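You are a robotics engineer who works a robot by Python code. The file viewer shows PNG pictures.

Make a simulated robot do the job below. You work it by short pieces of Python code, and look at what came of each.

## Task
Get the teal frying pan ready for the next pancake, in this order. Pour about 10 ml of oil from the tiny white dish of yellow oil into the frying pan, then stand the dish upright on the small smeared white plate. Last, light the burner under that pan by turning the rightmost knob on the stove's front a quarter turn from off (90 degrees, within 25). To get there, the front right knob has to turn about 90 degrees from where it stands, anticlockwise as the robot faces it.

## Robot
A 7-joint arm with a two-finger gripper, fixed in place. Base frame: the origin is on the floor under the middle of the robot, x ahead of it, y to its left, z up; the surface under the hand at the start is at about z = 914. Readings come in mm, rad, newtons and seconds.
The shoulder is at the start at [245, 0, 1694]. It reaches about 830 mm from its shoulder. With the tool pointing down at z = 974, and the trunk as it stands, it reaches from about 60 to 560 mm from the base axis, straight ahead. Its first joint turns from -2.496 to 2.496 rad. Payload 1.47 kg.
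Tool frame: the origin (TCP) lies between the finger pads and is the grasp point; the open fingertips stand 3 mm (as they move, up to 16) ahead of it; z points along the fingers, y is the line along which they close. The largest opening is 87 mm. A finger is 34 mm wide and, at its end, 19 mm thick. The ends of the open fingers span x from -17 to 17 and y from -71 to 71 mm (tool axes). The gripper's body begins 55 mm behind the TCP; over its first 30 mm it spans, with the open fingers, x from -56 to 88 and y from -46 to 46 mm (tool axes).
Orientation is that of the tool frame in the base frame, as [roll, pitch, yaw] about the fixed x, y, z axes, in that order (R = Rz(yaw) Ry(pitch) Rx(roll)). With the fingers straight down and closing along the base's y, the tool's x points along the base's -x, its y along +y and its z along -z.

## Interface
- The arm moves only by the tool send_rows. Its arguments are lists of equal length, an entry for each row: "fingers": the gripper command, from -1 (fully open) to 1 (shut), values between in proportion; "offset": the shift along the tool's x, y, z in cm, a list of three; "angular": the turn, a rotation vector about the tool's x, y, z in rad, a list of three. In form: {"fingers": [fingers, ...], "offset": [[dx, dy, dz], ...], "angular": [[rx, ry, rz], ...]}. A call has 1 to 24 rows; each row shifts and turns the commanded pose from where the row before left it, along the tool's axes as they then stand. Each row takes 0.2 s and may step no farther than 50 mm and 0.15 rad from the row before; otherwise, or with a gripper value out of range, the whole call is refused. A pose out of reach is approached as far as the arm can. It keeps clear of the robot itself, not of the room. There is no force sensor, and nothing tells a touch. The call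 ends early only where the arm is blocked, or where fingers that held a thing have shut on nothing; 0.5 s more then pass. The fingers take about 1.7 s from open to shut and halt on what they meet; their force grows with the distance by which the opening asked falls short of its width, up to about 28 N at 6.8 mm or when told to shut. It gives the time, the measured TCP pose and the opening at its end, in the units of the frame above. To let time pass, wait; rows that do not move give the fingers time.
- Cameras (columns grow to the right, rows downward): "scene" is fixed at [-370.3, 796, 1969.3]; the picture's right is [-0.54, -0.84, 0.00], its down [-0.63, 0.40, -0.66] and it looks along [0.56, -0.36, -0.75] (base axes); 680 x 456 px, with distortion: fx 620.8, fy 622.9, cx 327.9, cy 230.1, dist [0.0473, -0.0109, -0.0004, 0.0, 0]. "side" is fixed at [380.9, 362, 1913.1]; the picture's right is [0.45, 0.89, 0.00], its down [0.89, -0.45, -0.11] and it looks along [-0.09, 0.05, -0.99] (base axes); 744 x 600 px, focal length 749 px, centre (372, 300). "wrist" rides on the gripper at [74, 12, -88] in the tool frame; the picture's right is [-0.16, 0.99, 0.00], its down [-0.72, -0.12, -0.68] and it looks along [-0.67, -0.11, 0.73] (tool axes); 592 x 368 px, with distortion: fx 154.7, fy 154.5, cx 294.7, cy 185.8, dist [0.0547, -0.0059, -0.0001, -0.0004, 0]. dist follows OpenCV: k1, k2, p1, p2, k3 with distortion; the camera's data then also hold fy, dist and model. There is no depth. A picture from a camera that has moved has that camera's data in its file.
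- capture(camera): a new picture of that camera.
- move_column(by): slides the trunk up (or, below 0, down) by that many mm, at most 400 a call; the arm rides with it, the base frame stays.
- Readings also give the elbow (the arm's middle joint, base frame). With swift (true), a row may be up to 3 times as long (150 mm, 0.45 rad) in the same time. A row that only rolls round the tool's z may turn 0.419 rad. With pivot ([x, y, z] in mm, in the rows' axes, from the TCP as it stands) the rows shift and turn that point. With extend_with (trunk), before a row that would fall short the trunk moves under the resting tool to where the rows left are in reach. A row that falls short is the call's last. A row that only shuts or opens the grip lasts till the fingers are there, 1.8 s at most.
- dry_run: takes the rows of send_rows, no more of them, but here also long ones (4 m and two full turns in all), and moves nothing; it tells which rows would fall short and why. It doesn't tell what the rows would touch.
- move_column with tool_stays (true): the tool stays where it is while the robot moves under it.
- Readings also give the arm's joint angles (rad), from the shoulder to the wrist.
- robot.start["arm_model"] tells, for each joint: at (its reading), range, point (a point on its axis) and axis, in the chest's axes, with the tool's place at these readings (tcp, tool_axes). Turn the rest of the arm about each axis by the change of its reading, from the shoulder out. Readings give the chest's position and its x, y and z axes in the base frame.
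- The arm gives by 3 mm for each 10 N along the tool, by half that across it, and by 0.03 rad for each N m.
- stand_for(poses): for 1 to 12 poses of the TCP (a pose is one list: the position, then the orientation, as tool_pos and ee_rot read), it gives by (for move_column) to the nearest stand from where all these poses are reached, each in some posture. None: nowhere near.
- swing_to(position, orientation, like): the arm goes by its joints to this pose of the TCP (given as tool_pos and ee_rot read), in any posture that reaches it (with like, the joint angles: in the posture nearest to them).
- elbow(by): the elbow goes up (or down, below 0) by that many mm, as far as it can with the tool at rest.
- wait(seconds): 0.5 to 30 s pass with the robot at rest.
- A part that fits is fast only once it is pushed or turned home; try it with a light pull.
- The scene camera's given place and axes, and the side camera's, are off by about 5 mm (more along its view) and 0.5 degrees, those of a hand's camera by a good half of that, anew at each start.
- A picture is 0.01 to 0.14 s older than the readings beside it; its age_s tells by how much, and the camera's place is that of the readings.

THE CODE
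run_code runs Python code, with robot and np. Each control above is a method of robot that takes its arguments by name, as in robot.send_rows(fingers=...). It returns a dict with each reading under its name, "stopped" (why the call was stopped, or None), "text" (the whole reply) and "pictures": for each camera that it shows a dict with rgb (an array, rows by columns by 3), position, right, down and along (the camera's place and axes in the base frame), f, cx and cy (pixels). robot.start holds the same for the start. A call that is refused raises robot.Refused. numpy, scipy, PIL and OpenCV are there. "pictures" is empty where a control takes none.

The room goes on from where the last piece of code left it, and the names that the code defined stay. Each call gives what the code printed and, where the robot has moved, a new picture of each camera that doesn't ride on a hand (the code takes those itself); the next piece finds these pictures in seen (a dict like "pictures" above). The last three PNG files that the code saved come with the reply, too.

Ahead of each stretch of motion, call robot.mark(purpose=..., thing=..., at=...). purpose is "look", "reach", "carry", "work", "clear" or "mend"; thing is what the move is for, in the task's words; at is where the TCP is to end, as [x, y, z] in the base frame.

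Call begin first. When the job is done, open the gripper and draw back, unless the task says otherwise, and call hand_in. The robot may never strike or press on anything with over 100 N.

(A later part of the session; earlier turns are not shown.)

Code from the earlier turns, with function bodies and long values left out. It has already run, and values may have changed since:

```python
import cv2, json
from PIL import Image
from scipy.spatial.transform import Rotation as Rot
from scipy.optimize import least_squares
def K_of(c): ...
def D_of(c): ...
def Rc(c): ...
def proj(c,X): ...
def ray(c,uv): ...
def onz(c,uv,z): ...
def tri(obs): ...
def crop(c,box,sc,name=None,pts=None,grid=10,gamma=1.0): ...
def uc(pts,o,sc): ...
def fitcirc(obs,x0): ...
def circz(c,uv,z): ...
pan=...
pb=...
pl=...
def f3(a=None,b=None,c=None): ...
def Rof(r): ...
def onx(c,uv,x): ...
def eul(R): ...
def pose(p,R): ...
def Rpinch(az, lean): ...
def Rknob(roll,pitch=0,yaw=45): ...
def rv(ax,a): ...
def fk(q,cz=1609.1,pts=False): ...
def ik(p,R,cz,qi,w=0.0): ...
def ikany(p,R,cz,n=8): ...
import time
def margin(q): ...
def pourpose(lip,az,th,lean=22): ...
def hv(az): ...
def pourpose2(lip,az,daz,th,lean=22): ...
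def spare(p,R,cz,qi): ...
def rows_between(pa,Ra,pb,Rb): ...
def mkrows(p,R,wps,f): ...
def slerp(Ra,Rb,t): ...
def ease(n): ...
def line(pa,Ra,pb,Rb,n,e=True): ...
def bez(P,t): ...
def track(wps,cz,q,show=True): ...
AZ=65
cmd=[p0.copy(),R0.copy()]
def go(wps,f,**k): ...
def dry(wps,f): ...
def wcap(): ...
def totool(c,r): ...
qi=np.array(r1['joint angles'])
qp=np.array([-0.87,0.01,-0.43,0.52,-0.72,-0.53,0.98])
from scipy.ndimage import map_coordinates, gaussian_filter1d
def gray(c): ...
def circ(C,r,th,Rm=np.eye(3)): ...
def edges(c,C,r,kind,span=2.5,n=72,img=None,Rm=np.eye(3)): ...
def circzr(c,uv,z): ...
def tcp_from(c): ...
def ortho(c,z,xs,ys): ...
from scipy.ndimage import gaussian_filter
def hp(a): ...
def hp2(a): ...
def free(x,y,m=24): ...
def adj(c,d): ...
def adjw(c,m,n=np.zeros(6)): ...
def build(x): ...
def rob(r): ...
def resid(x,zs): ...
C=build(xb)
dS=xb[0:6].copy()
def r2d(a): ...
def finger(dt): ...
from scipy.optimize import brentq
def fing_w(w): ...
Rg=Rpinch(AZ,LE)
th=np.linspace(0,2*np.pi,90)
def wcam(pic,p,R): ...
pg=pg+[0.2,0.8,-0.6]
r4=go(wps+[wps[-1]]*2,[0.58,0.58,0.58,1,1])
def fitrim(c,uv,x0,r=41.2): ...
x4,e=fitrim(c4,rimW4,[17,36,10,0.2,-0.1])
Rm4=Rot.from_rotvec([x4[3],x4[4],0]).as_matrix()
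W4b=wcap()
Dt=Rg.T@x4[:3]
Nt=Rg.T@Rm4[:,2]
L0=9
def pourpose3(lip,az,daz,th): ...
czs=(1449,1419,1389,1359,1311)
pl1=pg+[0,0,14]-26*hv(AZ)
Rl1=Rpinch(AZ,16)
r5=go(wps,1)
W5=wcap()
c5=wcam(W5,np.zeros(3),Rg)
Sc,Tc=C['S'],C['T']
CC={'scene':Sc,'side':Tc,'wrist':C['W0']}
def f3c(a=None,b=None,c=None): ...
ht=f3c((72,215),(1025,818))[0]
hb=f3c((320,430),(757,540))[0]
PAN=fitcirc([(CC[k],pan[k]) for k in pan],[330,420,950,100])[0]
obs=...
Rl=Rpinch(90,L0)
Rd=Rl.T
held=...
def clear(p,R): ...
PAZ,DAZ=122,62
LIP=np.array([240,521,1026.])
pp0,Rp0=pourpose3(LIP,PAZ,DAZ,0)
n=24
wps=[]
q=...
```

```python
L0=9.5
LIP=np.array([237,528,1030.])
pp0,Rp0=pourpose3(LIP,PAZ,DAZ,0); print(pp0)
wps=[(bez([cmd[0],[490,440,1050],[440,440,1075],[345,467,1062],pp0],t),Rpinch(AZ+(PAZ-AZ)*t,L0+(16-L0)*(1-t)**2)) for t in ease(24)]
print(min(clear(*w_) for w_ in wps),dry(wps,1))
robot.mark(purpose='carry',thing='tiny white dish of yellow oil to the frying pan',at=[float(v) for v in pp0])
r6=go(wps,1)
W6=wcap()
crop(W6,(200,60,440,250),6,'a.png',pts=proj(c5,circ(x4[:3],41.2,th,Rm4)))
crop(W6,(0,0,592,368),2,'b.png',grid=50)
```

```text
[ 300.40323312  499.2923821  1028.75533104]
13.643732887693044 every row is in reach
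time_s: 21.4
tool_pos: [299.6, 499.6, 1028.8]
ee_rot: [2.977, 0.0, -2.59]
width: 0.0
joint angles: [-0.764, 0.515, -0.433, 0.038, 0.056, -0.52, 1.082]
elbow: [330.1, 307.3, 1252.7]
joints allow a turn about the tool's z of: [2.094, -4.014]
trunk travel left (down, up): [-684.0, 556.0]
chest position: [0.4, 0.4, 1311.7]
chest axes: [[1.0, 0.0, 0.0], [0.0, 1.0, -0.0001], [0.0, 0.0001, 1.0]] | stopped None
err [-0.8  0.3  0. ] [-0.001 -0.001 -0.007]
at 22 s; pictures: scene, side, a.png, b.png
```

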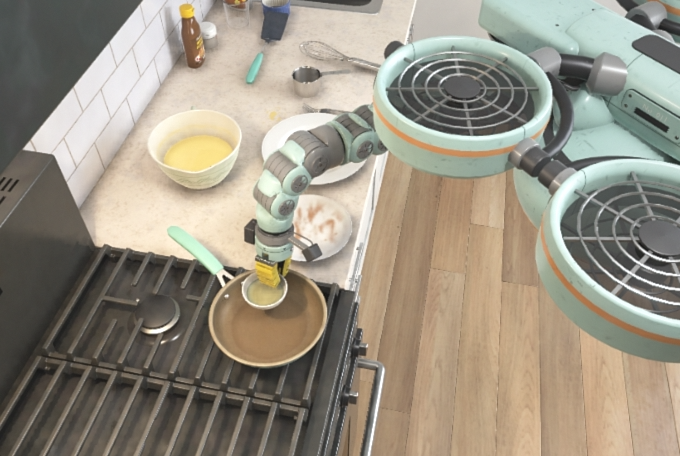

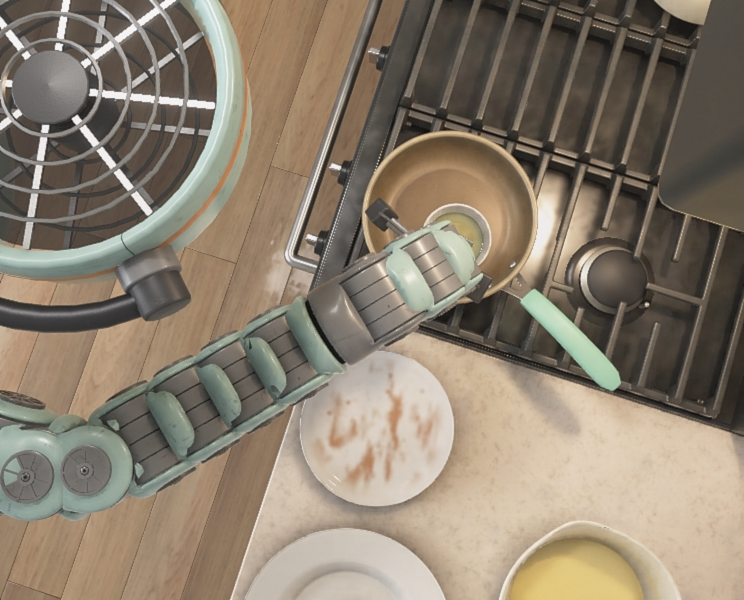

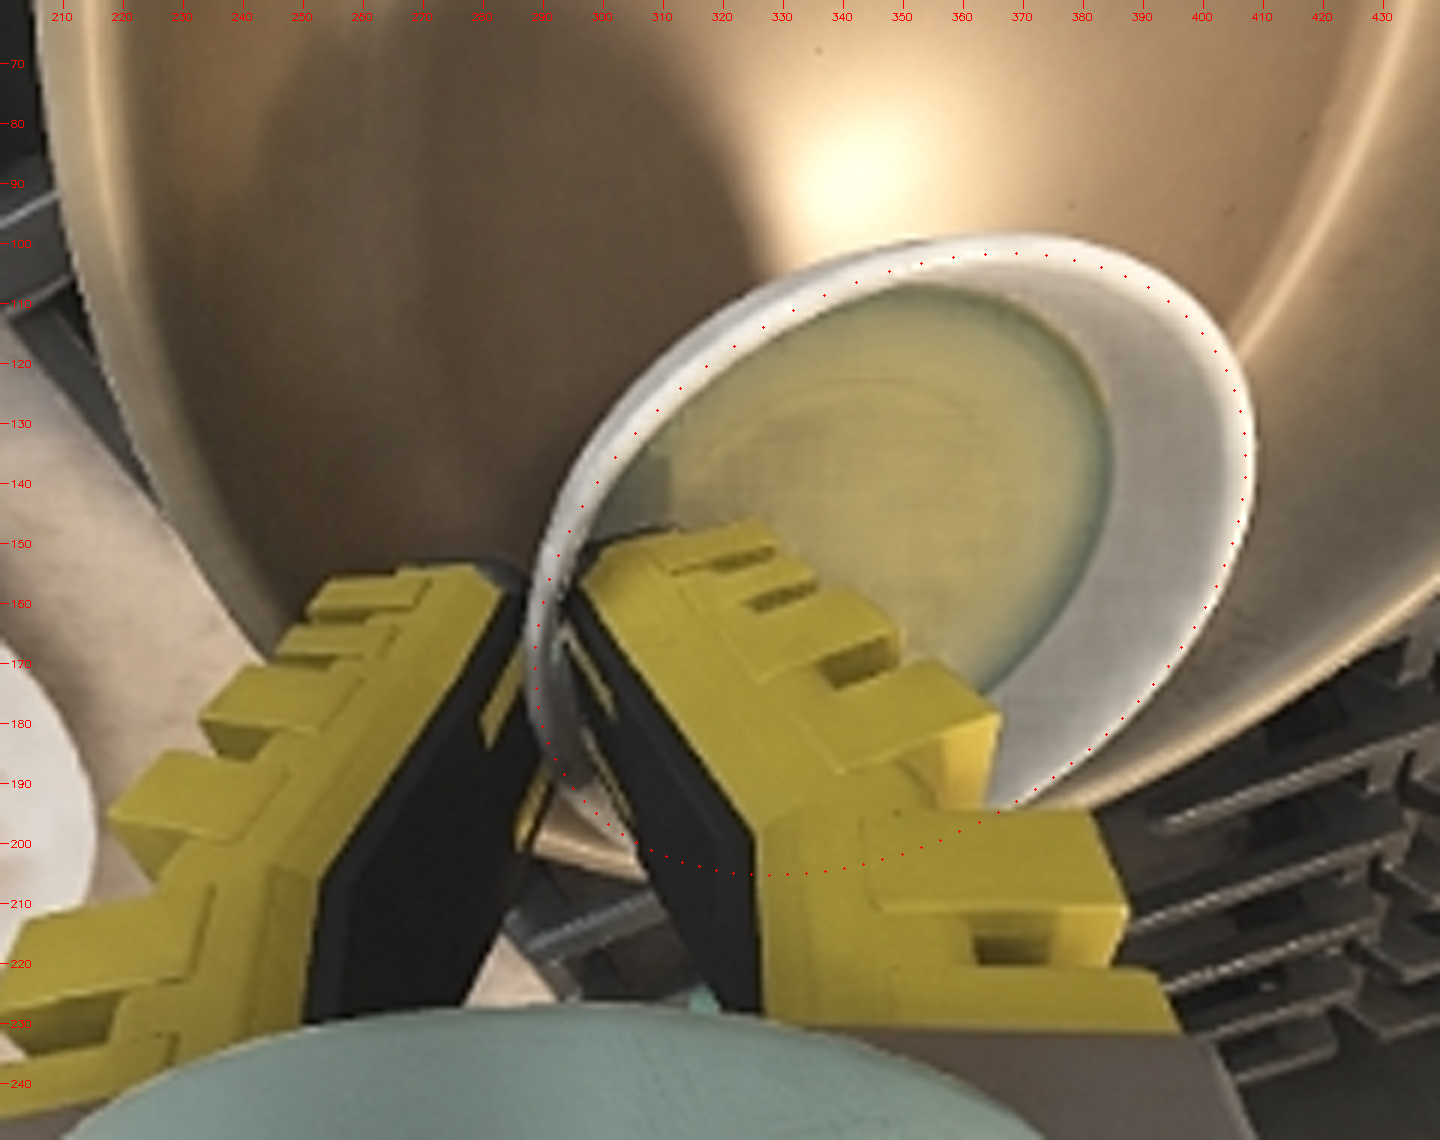

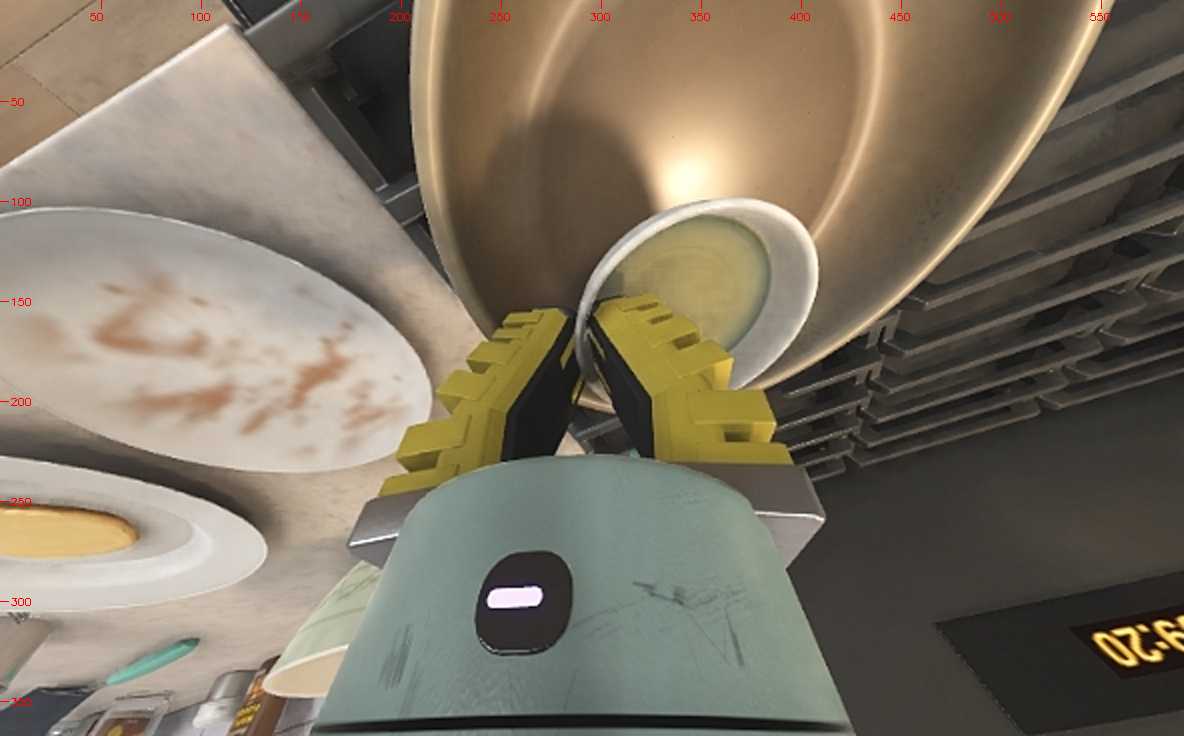

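```python
S6=seen['scene'];T6=seen['side']
c6=wcam(W6,np.zeros(3),Rpinch(90,L0))
rimW6=uc([(1010,249),(1110,266),(1190,322),(1238,410),(1243,500),(1215,600),(1150,688),(1060,768),(870,276),(770,323),(700,373),(630,440),(572,530),(545,620),(540,710),(575,790)],(200,60),6)
x6,e=fitrim(c6,rimW6,[0,38,0,0,0]); print(np.round(x6,3),e)
def dishcam(pic,x):
    Rm=Rot.from_rotvec([x[3],x[4],0]).as_matrix(); R=Rm.T@Rpinch(90,L0); return wcam(pic,-Rm.T@x[:3],R),R
cd6,Rdt=dishcam(W6,x6)
oilW6=uc([(920,283),(990,290),(1060,330),(1103,395),(1114,460),(1100,540),(1060,620),(990,690)],(200,60),6)
ringW6=uc([(700,462),(740,420),(800,390),(870,378),(930,388),(975,420)],(200,60),6)
for z in (-11,-12,-13,-14): print(z,np.round(np.linalg.norm(onz(cd6,oilW6,z)[:,:2],axis=1),1))
for z in (-17,-19,-21,-23): print(z,np.round(np.linalg.norm(onz(cd6,ringW6,z)[:,:2],axis=1),1))
def yel(pic):
    a=pic['rgb'].astype(float); return ((a[...,0]+a[...,1])/2-a[...,2])/(a.mean(2)+5)
ims=[]
for pic in (W4b,W5,W6):
    y=yel(pic)[90:210,280:420]; ims.append(cv2.resize(np.clip(y*400,0,255).astype(np.uint8),None,fx=4,fy=4,interpolation=cv2.INTER_CUBIC))
g=[cv2.resize(np.clip(128+10*(gaussian_filter(gray(pic),0.7)-gaussian_filter(gray(pic),3)),0,255).astype(np.uint8)[90:210,280:420],None,fx=4,fy=4,interpolation=cv2.INTER_CUBIC) for pic in (W4b,W5,W6)]
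Image.fromarray(np.vstack([np.hstack(ims),np.hstack(g)])).save('a.png')
```

```text
[-1.616 38.409  1.207  0.006  0.002] 0.3026156560323847
-11 [35.9 35.8 35.  34.2 33.6 33.1 32.9 31.7]
-12 [35.7 35.6 35.1 34.5 34.2 33.9 33.9 32.9]
-13 [35.4 35.5 35.2 34.9 34.7 34.7 34.9 34. ]
-14 [35.1 35.4 35.2 35.2 35.3 35.5 35.9 35.2]
-17 [24.9 25.5 25.1 24.6 24.2 23.8]
-19 [23.9 24.4 24.2 23.9 23.9 23.9]
-21 [22.8 23.4 23.2 23.2 23.6 24.1]
-23 [21.7 22.3 22.2 22.6 23.4 24.5]
at 22 s; pictures: a.png
```

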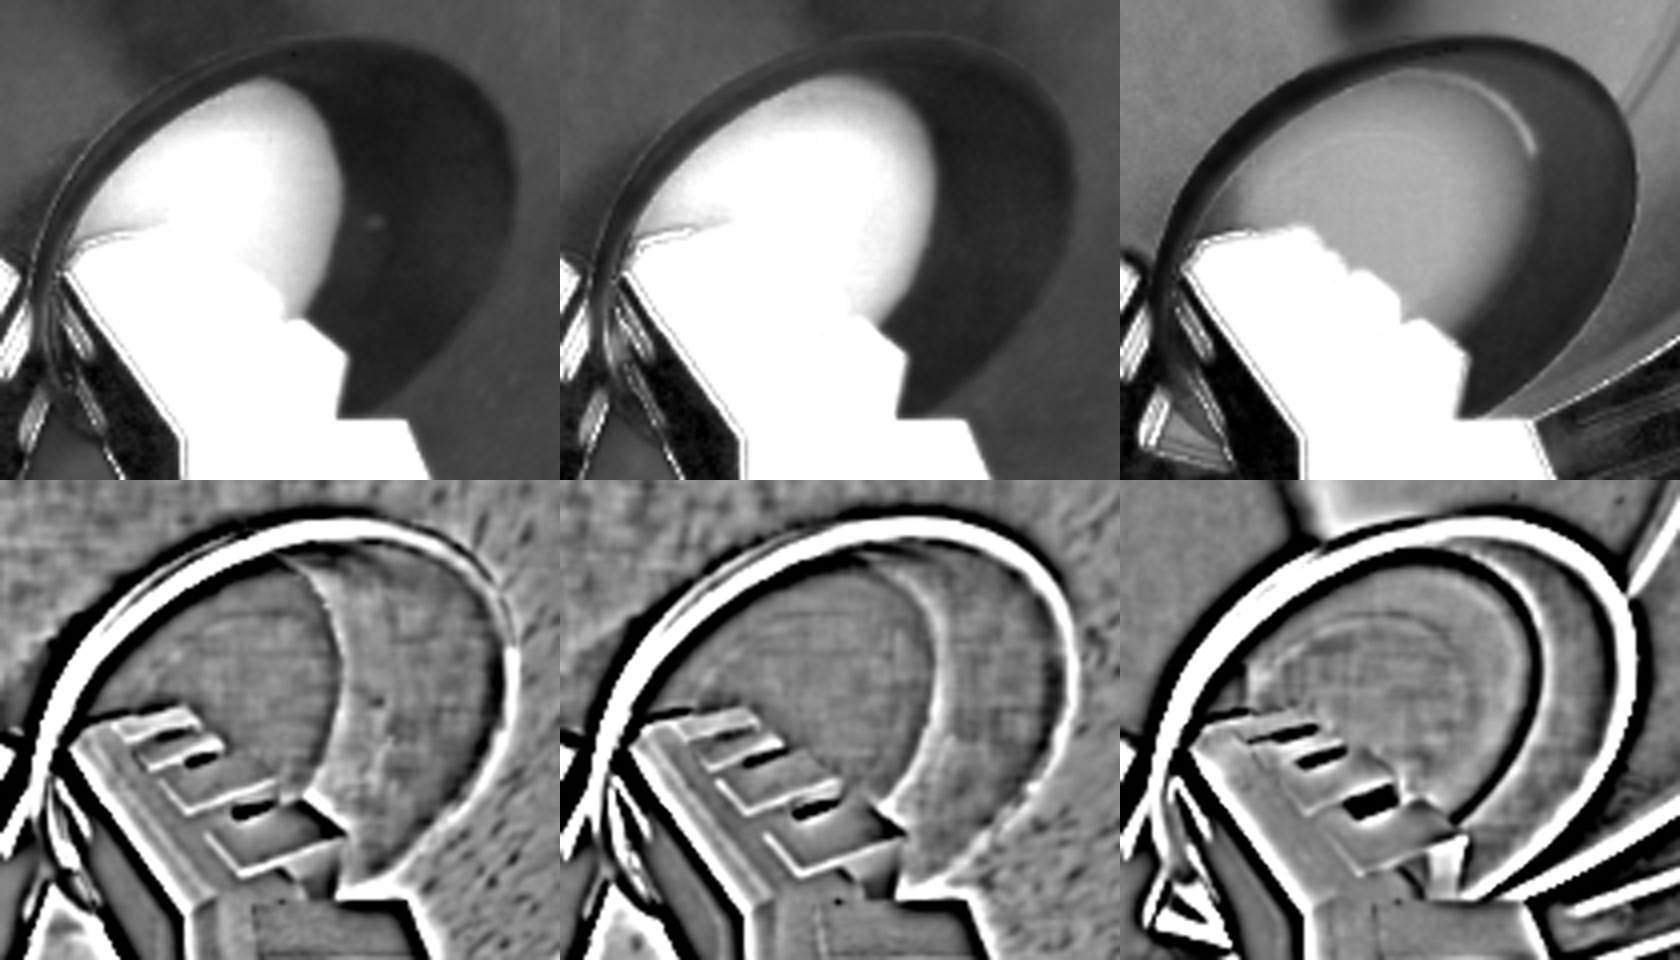

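```python
def outline(pic,c0,angs,rmax=60,thr=None):
    y=gaussian_filter(yel(pic),0.5); out=[]
    for a in np.radians(angs):
        t=np.arange(3,rmax,0.1); u=c0[0]+t*np.cos(a); v=c0[1]+t*np.sin(a); pr=map_coordinates(y,[v,u],order=1)
        i=np.argmax(pr<(thr or 0.24))
        if i>0: out.append((u[i],v[i]))
    return np.array(out)
def onplane(c,uv,n,d):
    D=ray(c,uv); t=(d-c['position']@n)/(D@n); return c['position']+D*t[:,None]
def updish(R): return Rdt@R.T@np.array([0,0,1.])
o4=outline(W4b,(342,138),np.arange(-85,61,10)); o5=outline(W5,(345,138),np.arange(-85,61,10)); o6=outline(W6,(350,140),np.arange(-75,65,10),thr=0.22)
gx,gy=np.meshgrid(np.arange(-41,41.1,0.5),np.arange(-41,41.1,0.5)); gr=np.hypot(gx,gy)
from scipy.interpolate import PchipInterpolator as PC
def mkprof(zc,zr=-19.7,zm=-17.5): return PC([0,12,23.7,30,35.2,38,39.6,41],[zc,zc+(zr-zc)*0.26,zr,zm,-13.5,-7.5,-1.2,0])
def vol(pf,n,d):
    h=(d-n[0]*gx-n[1]*gy)/n[2]-pf(np.minimum(gr,41)); return np.sum(np.clip(h,0,None)*(gr<41))*0.25/1000
def level(pf,n,V): return brentq(lambda d:vol(pf,n,d)-V,-40,10)
pf=mkprof(-21); V0=vol(pf,np.array([0,0,1.]),-13.5); print(V0)
for o_,R in ((o4,Rg),(o5,Rl1),(o6,Rp0)):
    n_=updish(R); d=level(pf,n_,V0); X=onplane(cd6,o_,n_,d); print(np.round(n_,3),round(d,2)); print(np.round(np.c_[np.hypot(X[:,0],X[:,1]),X[:,2]].T,1))
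for zc_ in (-19.7,-21.5,-24):
    pf=mkprof(zc_); V0=vol(pf,np.array([0,0,1.]),-13.5)
    print(zc_,round(V0,1),[(a,round(float(V0-vol(pf,np.array([-np.sin(np.radians(a)),0,np.cos(np.radians(a))]),-40*np.sin(np.radians(a))-0.3)),1)) for a in range(16,42,2)])
```

```text
20.100417353529586
[-0.002  0.256  0.967] -14.05
[[ 33.6  32.3  30.7  29.2  27.7  26.2  25.1  24.5  24.2  23.8  23.6  23.2  23.5  24.7  25.4]
 [-15.3 -16.3 -17.2 -18.1 -18.8 -19.3 -19.8 -20.2 -20.6 -20.7 -20.8 -20.7 -20.5 -20.4 -20. ]]
[-0.002  0.119  0.993] -13.6
[[ 34.3  33.8  32.9  32.2  31.3  30.6  29.6  29.   28.6  28.2  28.1  28.3  28.3  29.1  29.3]
 [-14.3 -14.7 -15.1 -15.6 -16.  -16.3 -16.6 -16.8 -17.  -17.  -17.1 -17.1 -16.9 -16.8 -16.5]]
[-0.002  0.006  1.   ] -13.5
[[ 35.2  35.5  35.6  35.8  35.7  35.7  32.9  32.6  32.2  31.8  31.3  31.1  30.6  30.5]
 [-13.6 -13.7 -13.7 -13.7 -13.7 -13.7 -13.7 -13.7 -13.7 -13.7 -13.7 -13.7 -13.6 -13.6]]
-19.7 19.0 [(16, -10.4), (18, -5.8), (20, -2.0), (22, 1.2), (24, 3.8), (26, 6.0), (28, 7.9), (30, 9.5), (32, 10.8), (34, 12.0), (36, 13.0), (38, 13.9), (40, 14.6)]
-21.5 20.5 [(16, -10.4), (18, -5.8), (20, -1.9), (22, 1.4), (24, 4.3), (26, 6.7), (28, 8.8), (30, 10.5), (32, 12.0), (34, 13.3), (36, 14.4), (38, 15.3), (40, 16.1)]
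-24 22.5 [(16, -10.4), (18, -5.9), (20, -1.9), (22, 1.6), (24, 4.7), (26, 7.4), (28, 9.7), (30, 11.7), (32, 13.4), (34, 14.9), (36, 16.1), (38, 17.2), (40, 18.1)]
at 22 s; pictures: none, as the robot has not moved
```

```python
def ppose(a): return pourpose3([LIP[0],LIP[1],np.interp(a,[0,20,30,45],[1030,1007,1000,997])],PAZ,DAZ,a)
TH=[0.]
def tilt(a,n,hold=0):
    wps=[ppose(TH[0]+(a-TH[0])*t) for t in ease(n)]; wps+= [wps[-1]]*hold
    d=dry(wps,1); print(round(min(clear(*w_) for w_ in wps),1),d)
    assert d.startswith('every')
    r=go(wps,1); TH[0]=a; return r
print(dry([ppose(a) for a in range(2,46,2)],1))
robot.mark(purpose='work',thing='pour about 10 ml of oil into the frying pan',at=[float(v) for v in ppose(30)[0]])
r7=tilt(19,12)
W7=wcap()
crop(W7,(260,40,440,220),6,'a.png',pts=proj(cd6,circ([0,0,0],41.2,th)))
```

```text
every row is in reach
13.8 every row is in reach
time_s: 24.3
tool_pos: [298.3, 499.3, 1026.3]
ee_rot: [3.134, 0.287, -2.56]
width: 0.0
joint angles: [-0.817, 0.579, -0.517, -0.037, -0.126, -0.473, 1.283]
elbow: [284.0, 309.7, 1269.4]
joints allow a turn about the tool's z of: [2.094, -4.189]
trunk travel left (down, up): [-684.0, 556.0]
chest position: [-0.0, -0.3, 1304.0]
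chest axes: [[1.0, 0.0, -0.0001], [0.0, 1.0, -0.0001], [0.0001, 0.0001, 1.0]] | stopped None
err [ 0.8  0.2 -0.6] [-0.001  0.005  0.   ]
at 25 s; pictures: scene, side, a.png
```

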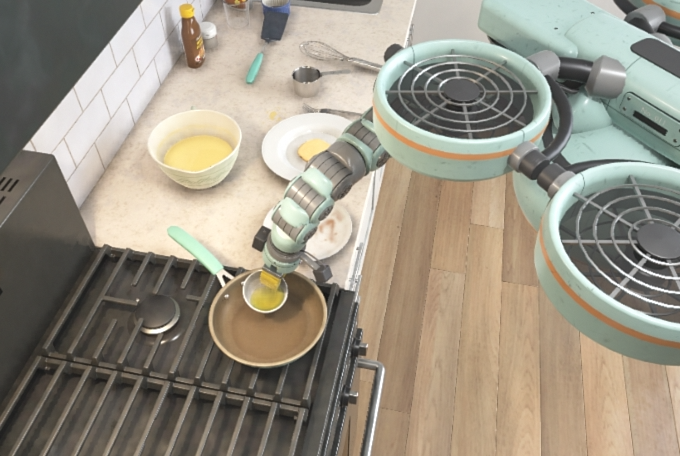

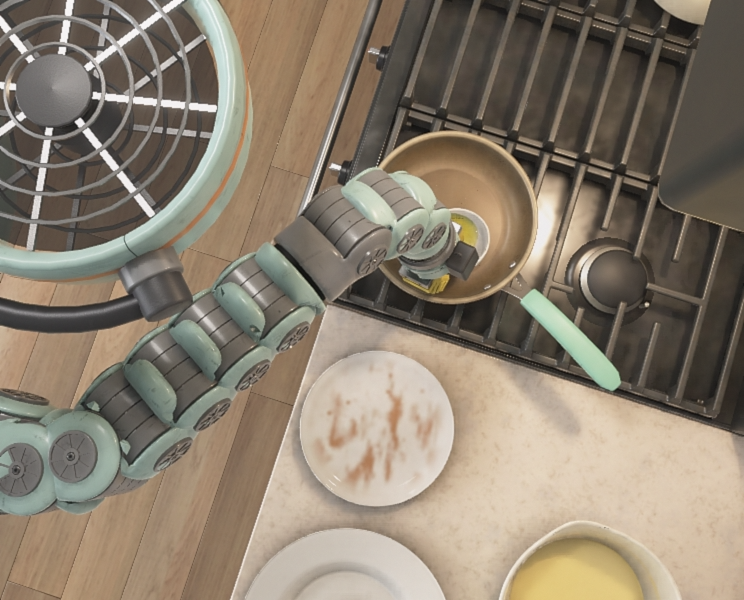

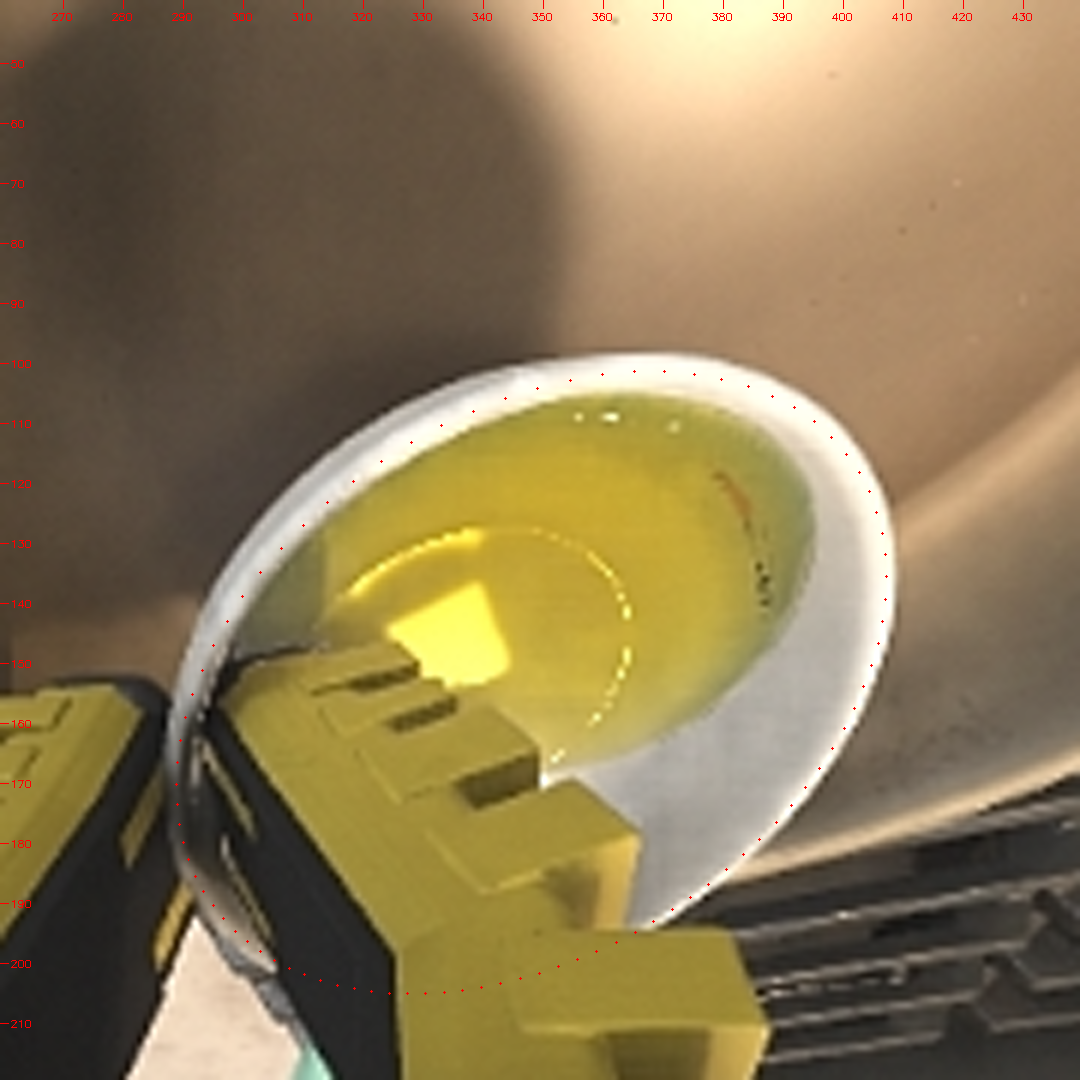

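```python
S7=seen['scene']
o7=outline(W7,(365,135),np.arange(-70,101,10),thr=0.22)
o6m=oilW6
data=[(o4,updish(Rof(r4))),(o5,updish(Rof(r5))),(o6m,updish(Rof(r6))),(o7,updish(Rof(r7)))]
RK=[0,20,23.7,27,30,33,35.2,37,38.5,39.7,41]
def prof2(x): return PC(RK,np.r_[x[0],x[0],x[1:9],0])
def resp(x):
    pf=prof2(x); r=[]
    for o_,n_ in data:
        d=level(pf,n_,x[9]); X=onplane(cd6,o_,n_,d); rr=np.minimum(np.hypot(X[:,0],X[:,1]),41)
        r+=list((X[:,2]-pf(rr))/np.sqrt(1+pf(rr,1)**2)/0.3)
    sl=np.arctan(np.diff(np.r_[x[1:9]])/np.diff(RK[2:10])); r+=list(np.diff(sl,2)/0.1)
    r.append((x[0]-x[1]+1.2)/1.0); r.append((x[8]+1.5)/1.)
    return np.array(r)
o=least_squares(resp,[-22,-20.5,-18.7,-17,-15.3,-13.5,-10,-6,-1.5,21],diff_step=1e-3); xp=o.x; print(np.round(xp,1),o.cost); print(np.round(o.fun,1))
pf=prof2(xp); V0=xp[9]
for o_,n_ in data[3:]:
    d=level(pf,n_,V0); X=onplane(cd6,o_,n_,d); print(np.round(n_,3),round(d,2)); print(np.round(np.c_[np.hypot(X[:,0],X[:,1]),X[:,2]].T,1))
print([(a,round(float(V0-vol(pf,np.array([-np.sin(np.radians(a)),0,np.cos(np.radians(a))]),-40*np.sin(np.radians(a))-0.3)),1)) for a in range(16,42,2)])
crop(S7,(225,255,315,345),11,'a.png')
```

```text
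[-24.8 -23.5 -21.3 -19.2 -17.3 -15.5 -12.6  -6.6  -1.4  24.9] 54.1255925491956
[-0.6 -1.3 -1.4 -1.1 -0.6  0.6  1.   0.7 -0.2 -0.3 -0.3  0.5 -0.  -2.2 -2.4  1.   0.4  0.7  0.4  0.5  0.5  1.1  1.1  1.1  1.4  1.2  0.6  0.7 -0.6 -0.1  1.2
  0.  -0.6 -1.6 -2.5 -3.5 -3.7 -3.5 -0.3 -0.3 -0.4 -0.3 -0.4  0.1  0.1  0.3  0.8  1.4  1.6  1.9  1.7  0.3  0.1 -0.4 -0.8 -0.1 -0.9  1.7  2.3 -0.5 -2.8 -0.1
  0.1]
[ 0.281 -0.145  0.949] -16.07
[[ 39.2  39.1  39.1  39.   39.   38.6  38.4  38.1  37.7  37.2  36.9  36.4  35.8  35.5  34.5  33.2  31.6  29.5]
 [ -3.9  -3.9  -4.   -4.4  -5.   -5.9  -6.9  -8.   -9.2 -10.4 -11.6 -12.7 -13.8 -15.  -16.1 -17.3 -18.4 -19.6]]
[(16, -17.8), (18, -12.6), (20, -7.9), (22, -3.6), (24, 0.3), (26, 3.7), (28, 6.6), (30, 9.1), (32, 11.3), (34, 13.2), (36, 14.9), (38, 16.3), (40, 17.6)]
at 25 s; pictures: a.png
```

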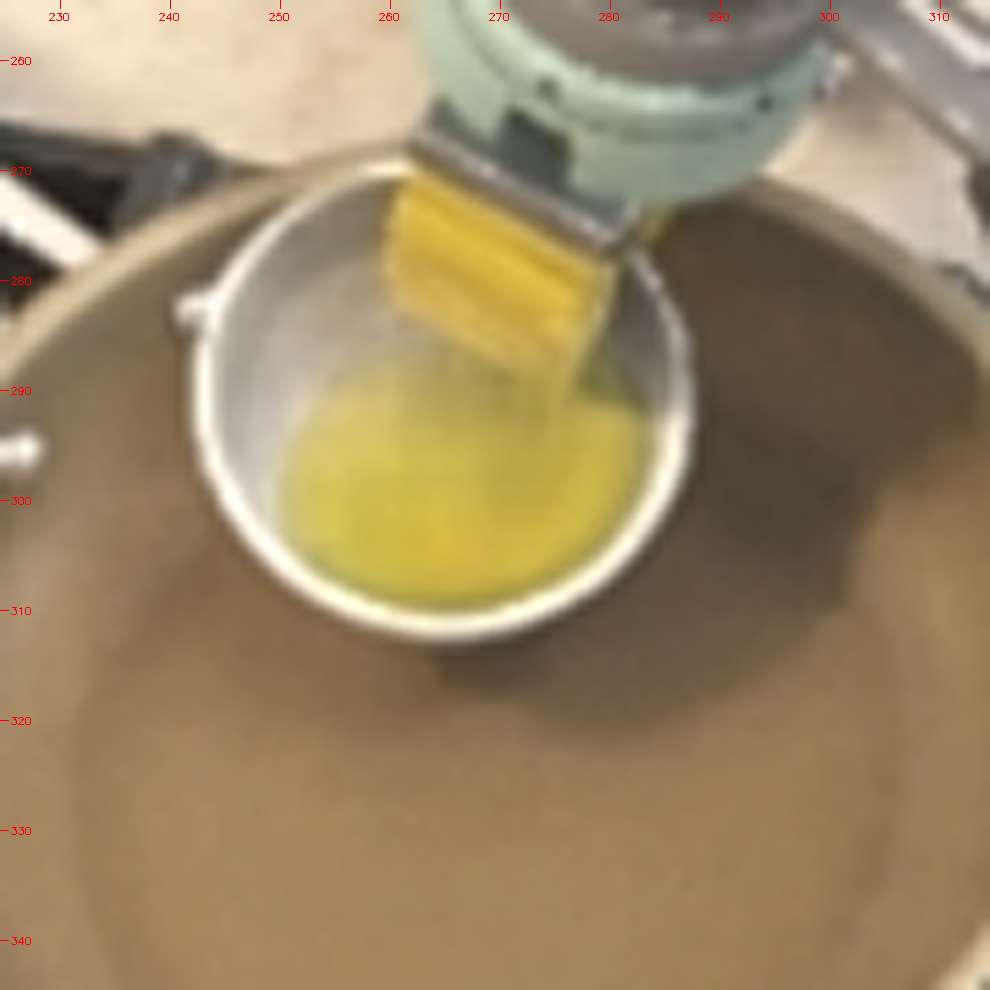

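```python
r8=tilt(27,8,2)
W8=wcap(); S8=robot.capture(camera='scene')['pictures']['scene']
crop(W8,(260,20,460,220),5,'a.png',pts=proj(cd6,circ([0,0,0],41.2,th)))
crop(S8,(225,255,315,365),9,'b.png')
time.sleep(2.0)
W8b=wcap(); S8b=robot.capture(camera='scene')['pictures']['scene']
crop(W8b,(260,20,460,220),5,'c.png')
```

```text
14.6 every row is in reach
time_s: 26.9
tool_pos: [293.9, 498.2, 1029.4]
ee_rot: [-3.078, 0.408, -2.535]
width: 0.0
joint angles: [-0.881, 0.567, -0.525, -0.035, -0.3, -0.489, 1.363]
elbow: [260.0, 307.4, 1263.6]
joints allow a turn about the tool's z of: [2.094, -4.363]
trunk travel left (down, up): [-684.0, 556.0]
chest position: [-0.8, 0.2, 1308.2]
chest axes: [[1.0, 0.0, -0.0001], [0.0, 1.0, -0.0001], [0.0001, 0.0001, 1.0]] | stopped None
err [-0.4 -0.7  0.6] [0.002 0.006 0.001]
at 30 s; pictures: scene, side, a.png, b.png, c.png
```

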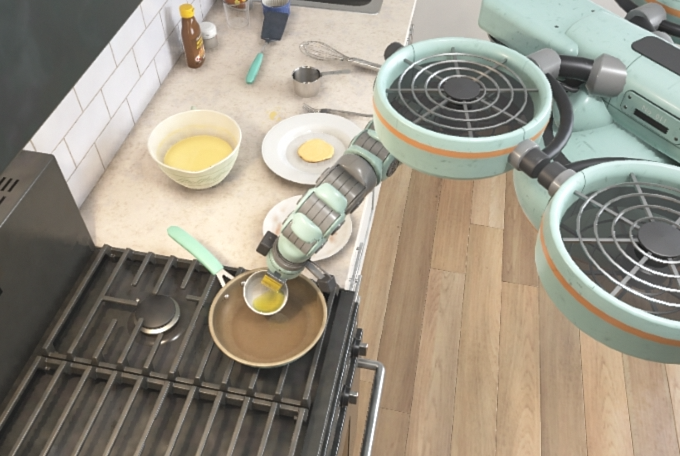

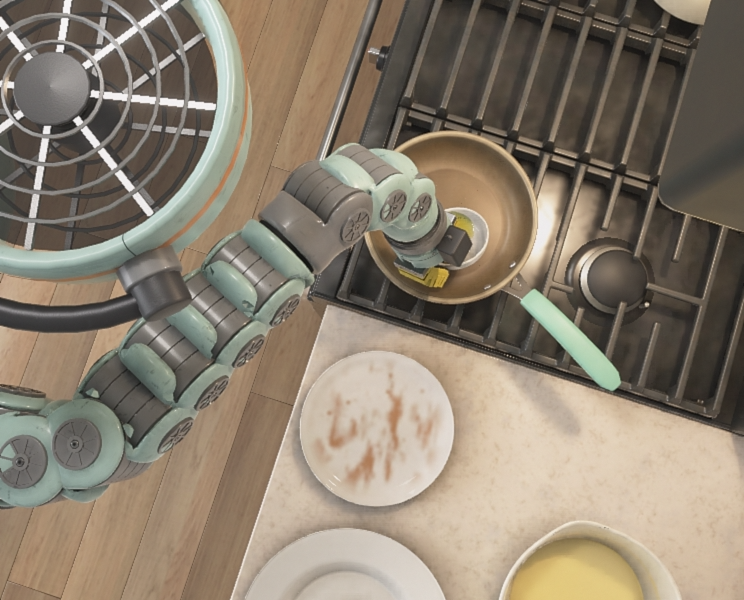

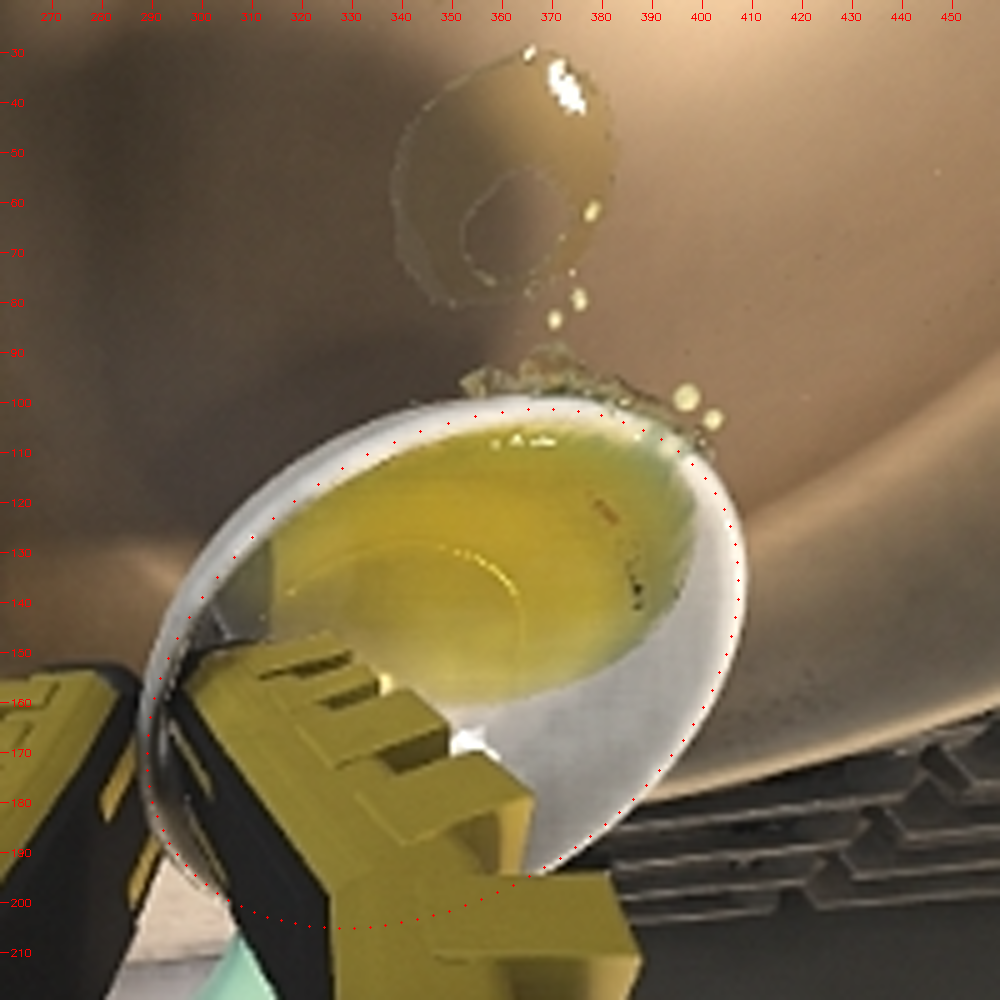

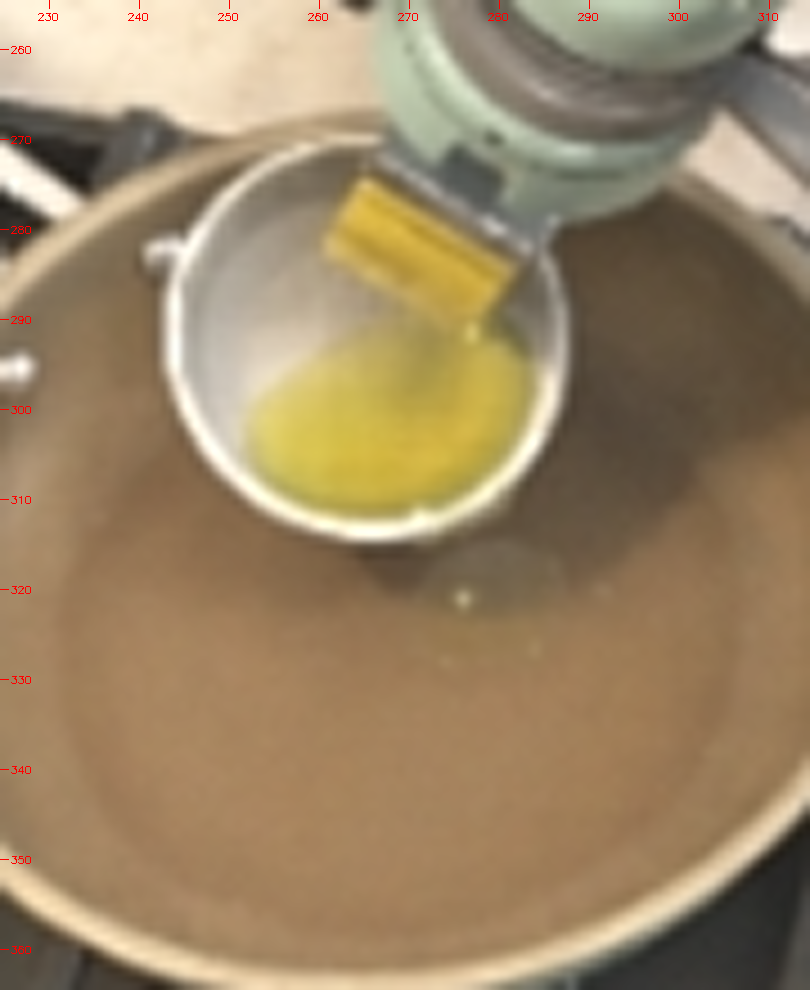

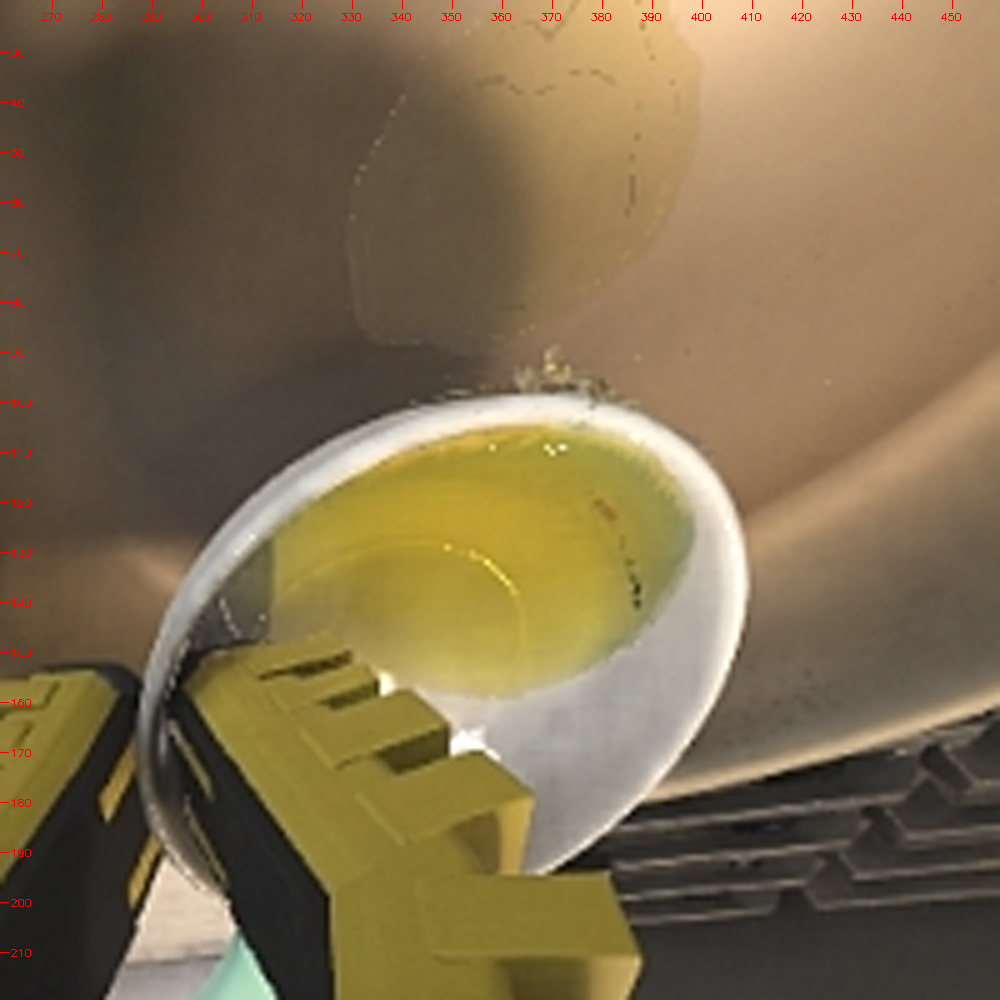

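```python
W8c=wcap(); S8c=robot.capture(camera='scene')['pictures']['scene']
def scene_in_dish(pic,r):
    c=adj(pic,dS); R=Rof(r); p=np.array(r['tool_pos'])
    Rm=Rot.from_rotvec([x6[3],x6[4],0]).as_matrix()
    Rwd=R@Rdt.T; Cw=p+R@(Rpinch(90,L0).T@x6[:3])
    o=dict(c); o['position']=Rwd.T@(c['position']-Cw)
    for k in ('right','down','along'): o[k]=Rwd.T@c[k]
    for it in range(2):
        e=edges(o,[0,0,0],41.0,'max',span=3.5); x,m=circzr(o,e,0); o['position']=o['position']-[x[0],x[1],0]
    return o,x
def outline2(pic,c0,angs,rmax,thr):
    return outline(pic,c0,angs,rmax,thr)
sd7,x=scene_in_dish(S7,r7);print(x); sd8,x=scene_in_dish(S8c,r8);print(x)
ims=[cv2.resize(np.clip(yel(p_)[265:320,238:293]*300,0,255).astype(np.uint8),None,fx=10,fy=10,interpolation=cv2.INTER_CUBIC) for p_ in (S7,S8c)]
Image.fromarray(np.hstack(ims)).save('a.png')
print(np.round(yel(S8c)[284:316,263],2)); print(np.round(yel(W8c)[145:170,360],2)); print(np.round(yel(W8c)[130,385:405],2))
print(np.round(yel(W5)[138,362:382],2))
crop(W8c,(260,0,460,220),5,'b.png')
crop(S8c,(225,255,315,365),9,'c.png')
```

```text
[-0.00760305  0.09471262 40.60107931]
[-0.06401882 -0.01071121 40.91553933]
[0.44 0.33 0.25 0.22 0.21 0.2  0.21 0.22 0.26 0.33 0.41 0.47 0.52 0.56 0.61 0.64 0.69 0.72 0.74 0.77 0.79 0.8  0.82 0.82 0.8  0.74 0.69 0.59 0.32 0.13 0.13
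 0.29]
[0.73 0.73 0.71 0.69 0.68 0.65 0.64 0.62 0.59 0.57 0.54 0.49 0.44 0.37 0.27 0.15 0.1  0.09 0.09 0.08 0.08 0.07 0.06 0.06 0.06]
[0.69 0.69 0.69 0.65 0.63 0.59 0.56 0.53 0.48 0.44 0.4  0.34 0.24 0.16 0.11 0.11 0.1  0.1  0.1  0.1 ]
[0.62 0.61 0.6  0.58 0.57 0.55 0.52 0.5  0.46 0.42 0.36 0.28 0.17 0.12 0.1  0.09 0.08 0.09 0.09 0.09]
at 30 s; pictures: a.png, b.png, c.png
```

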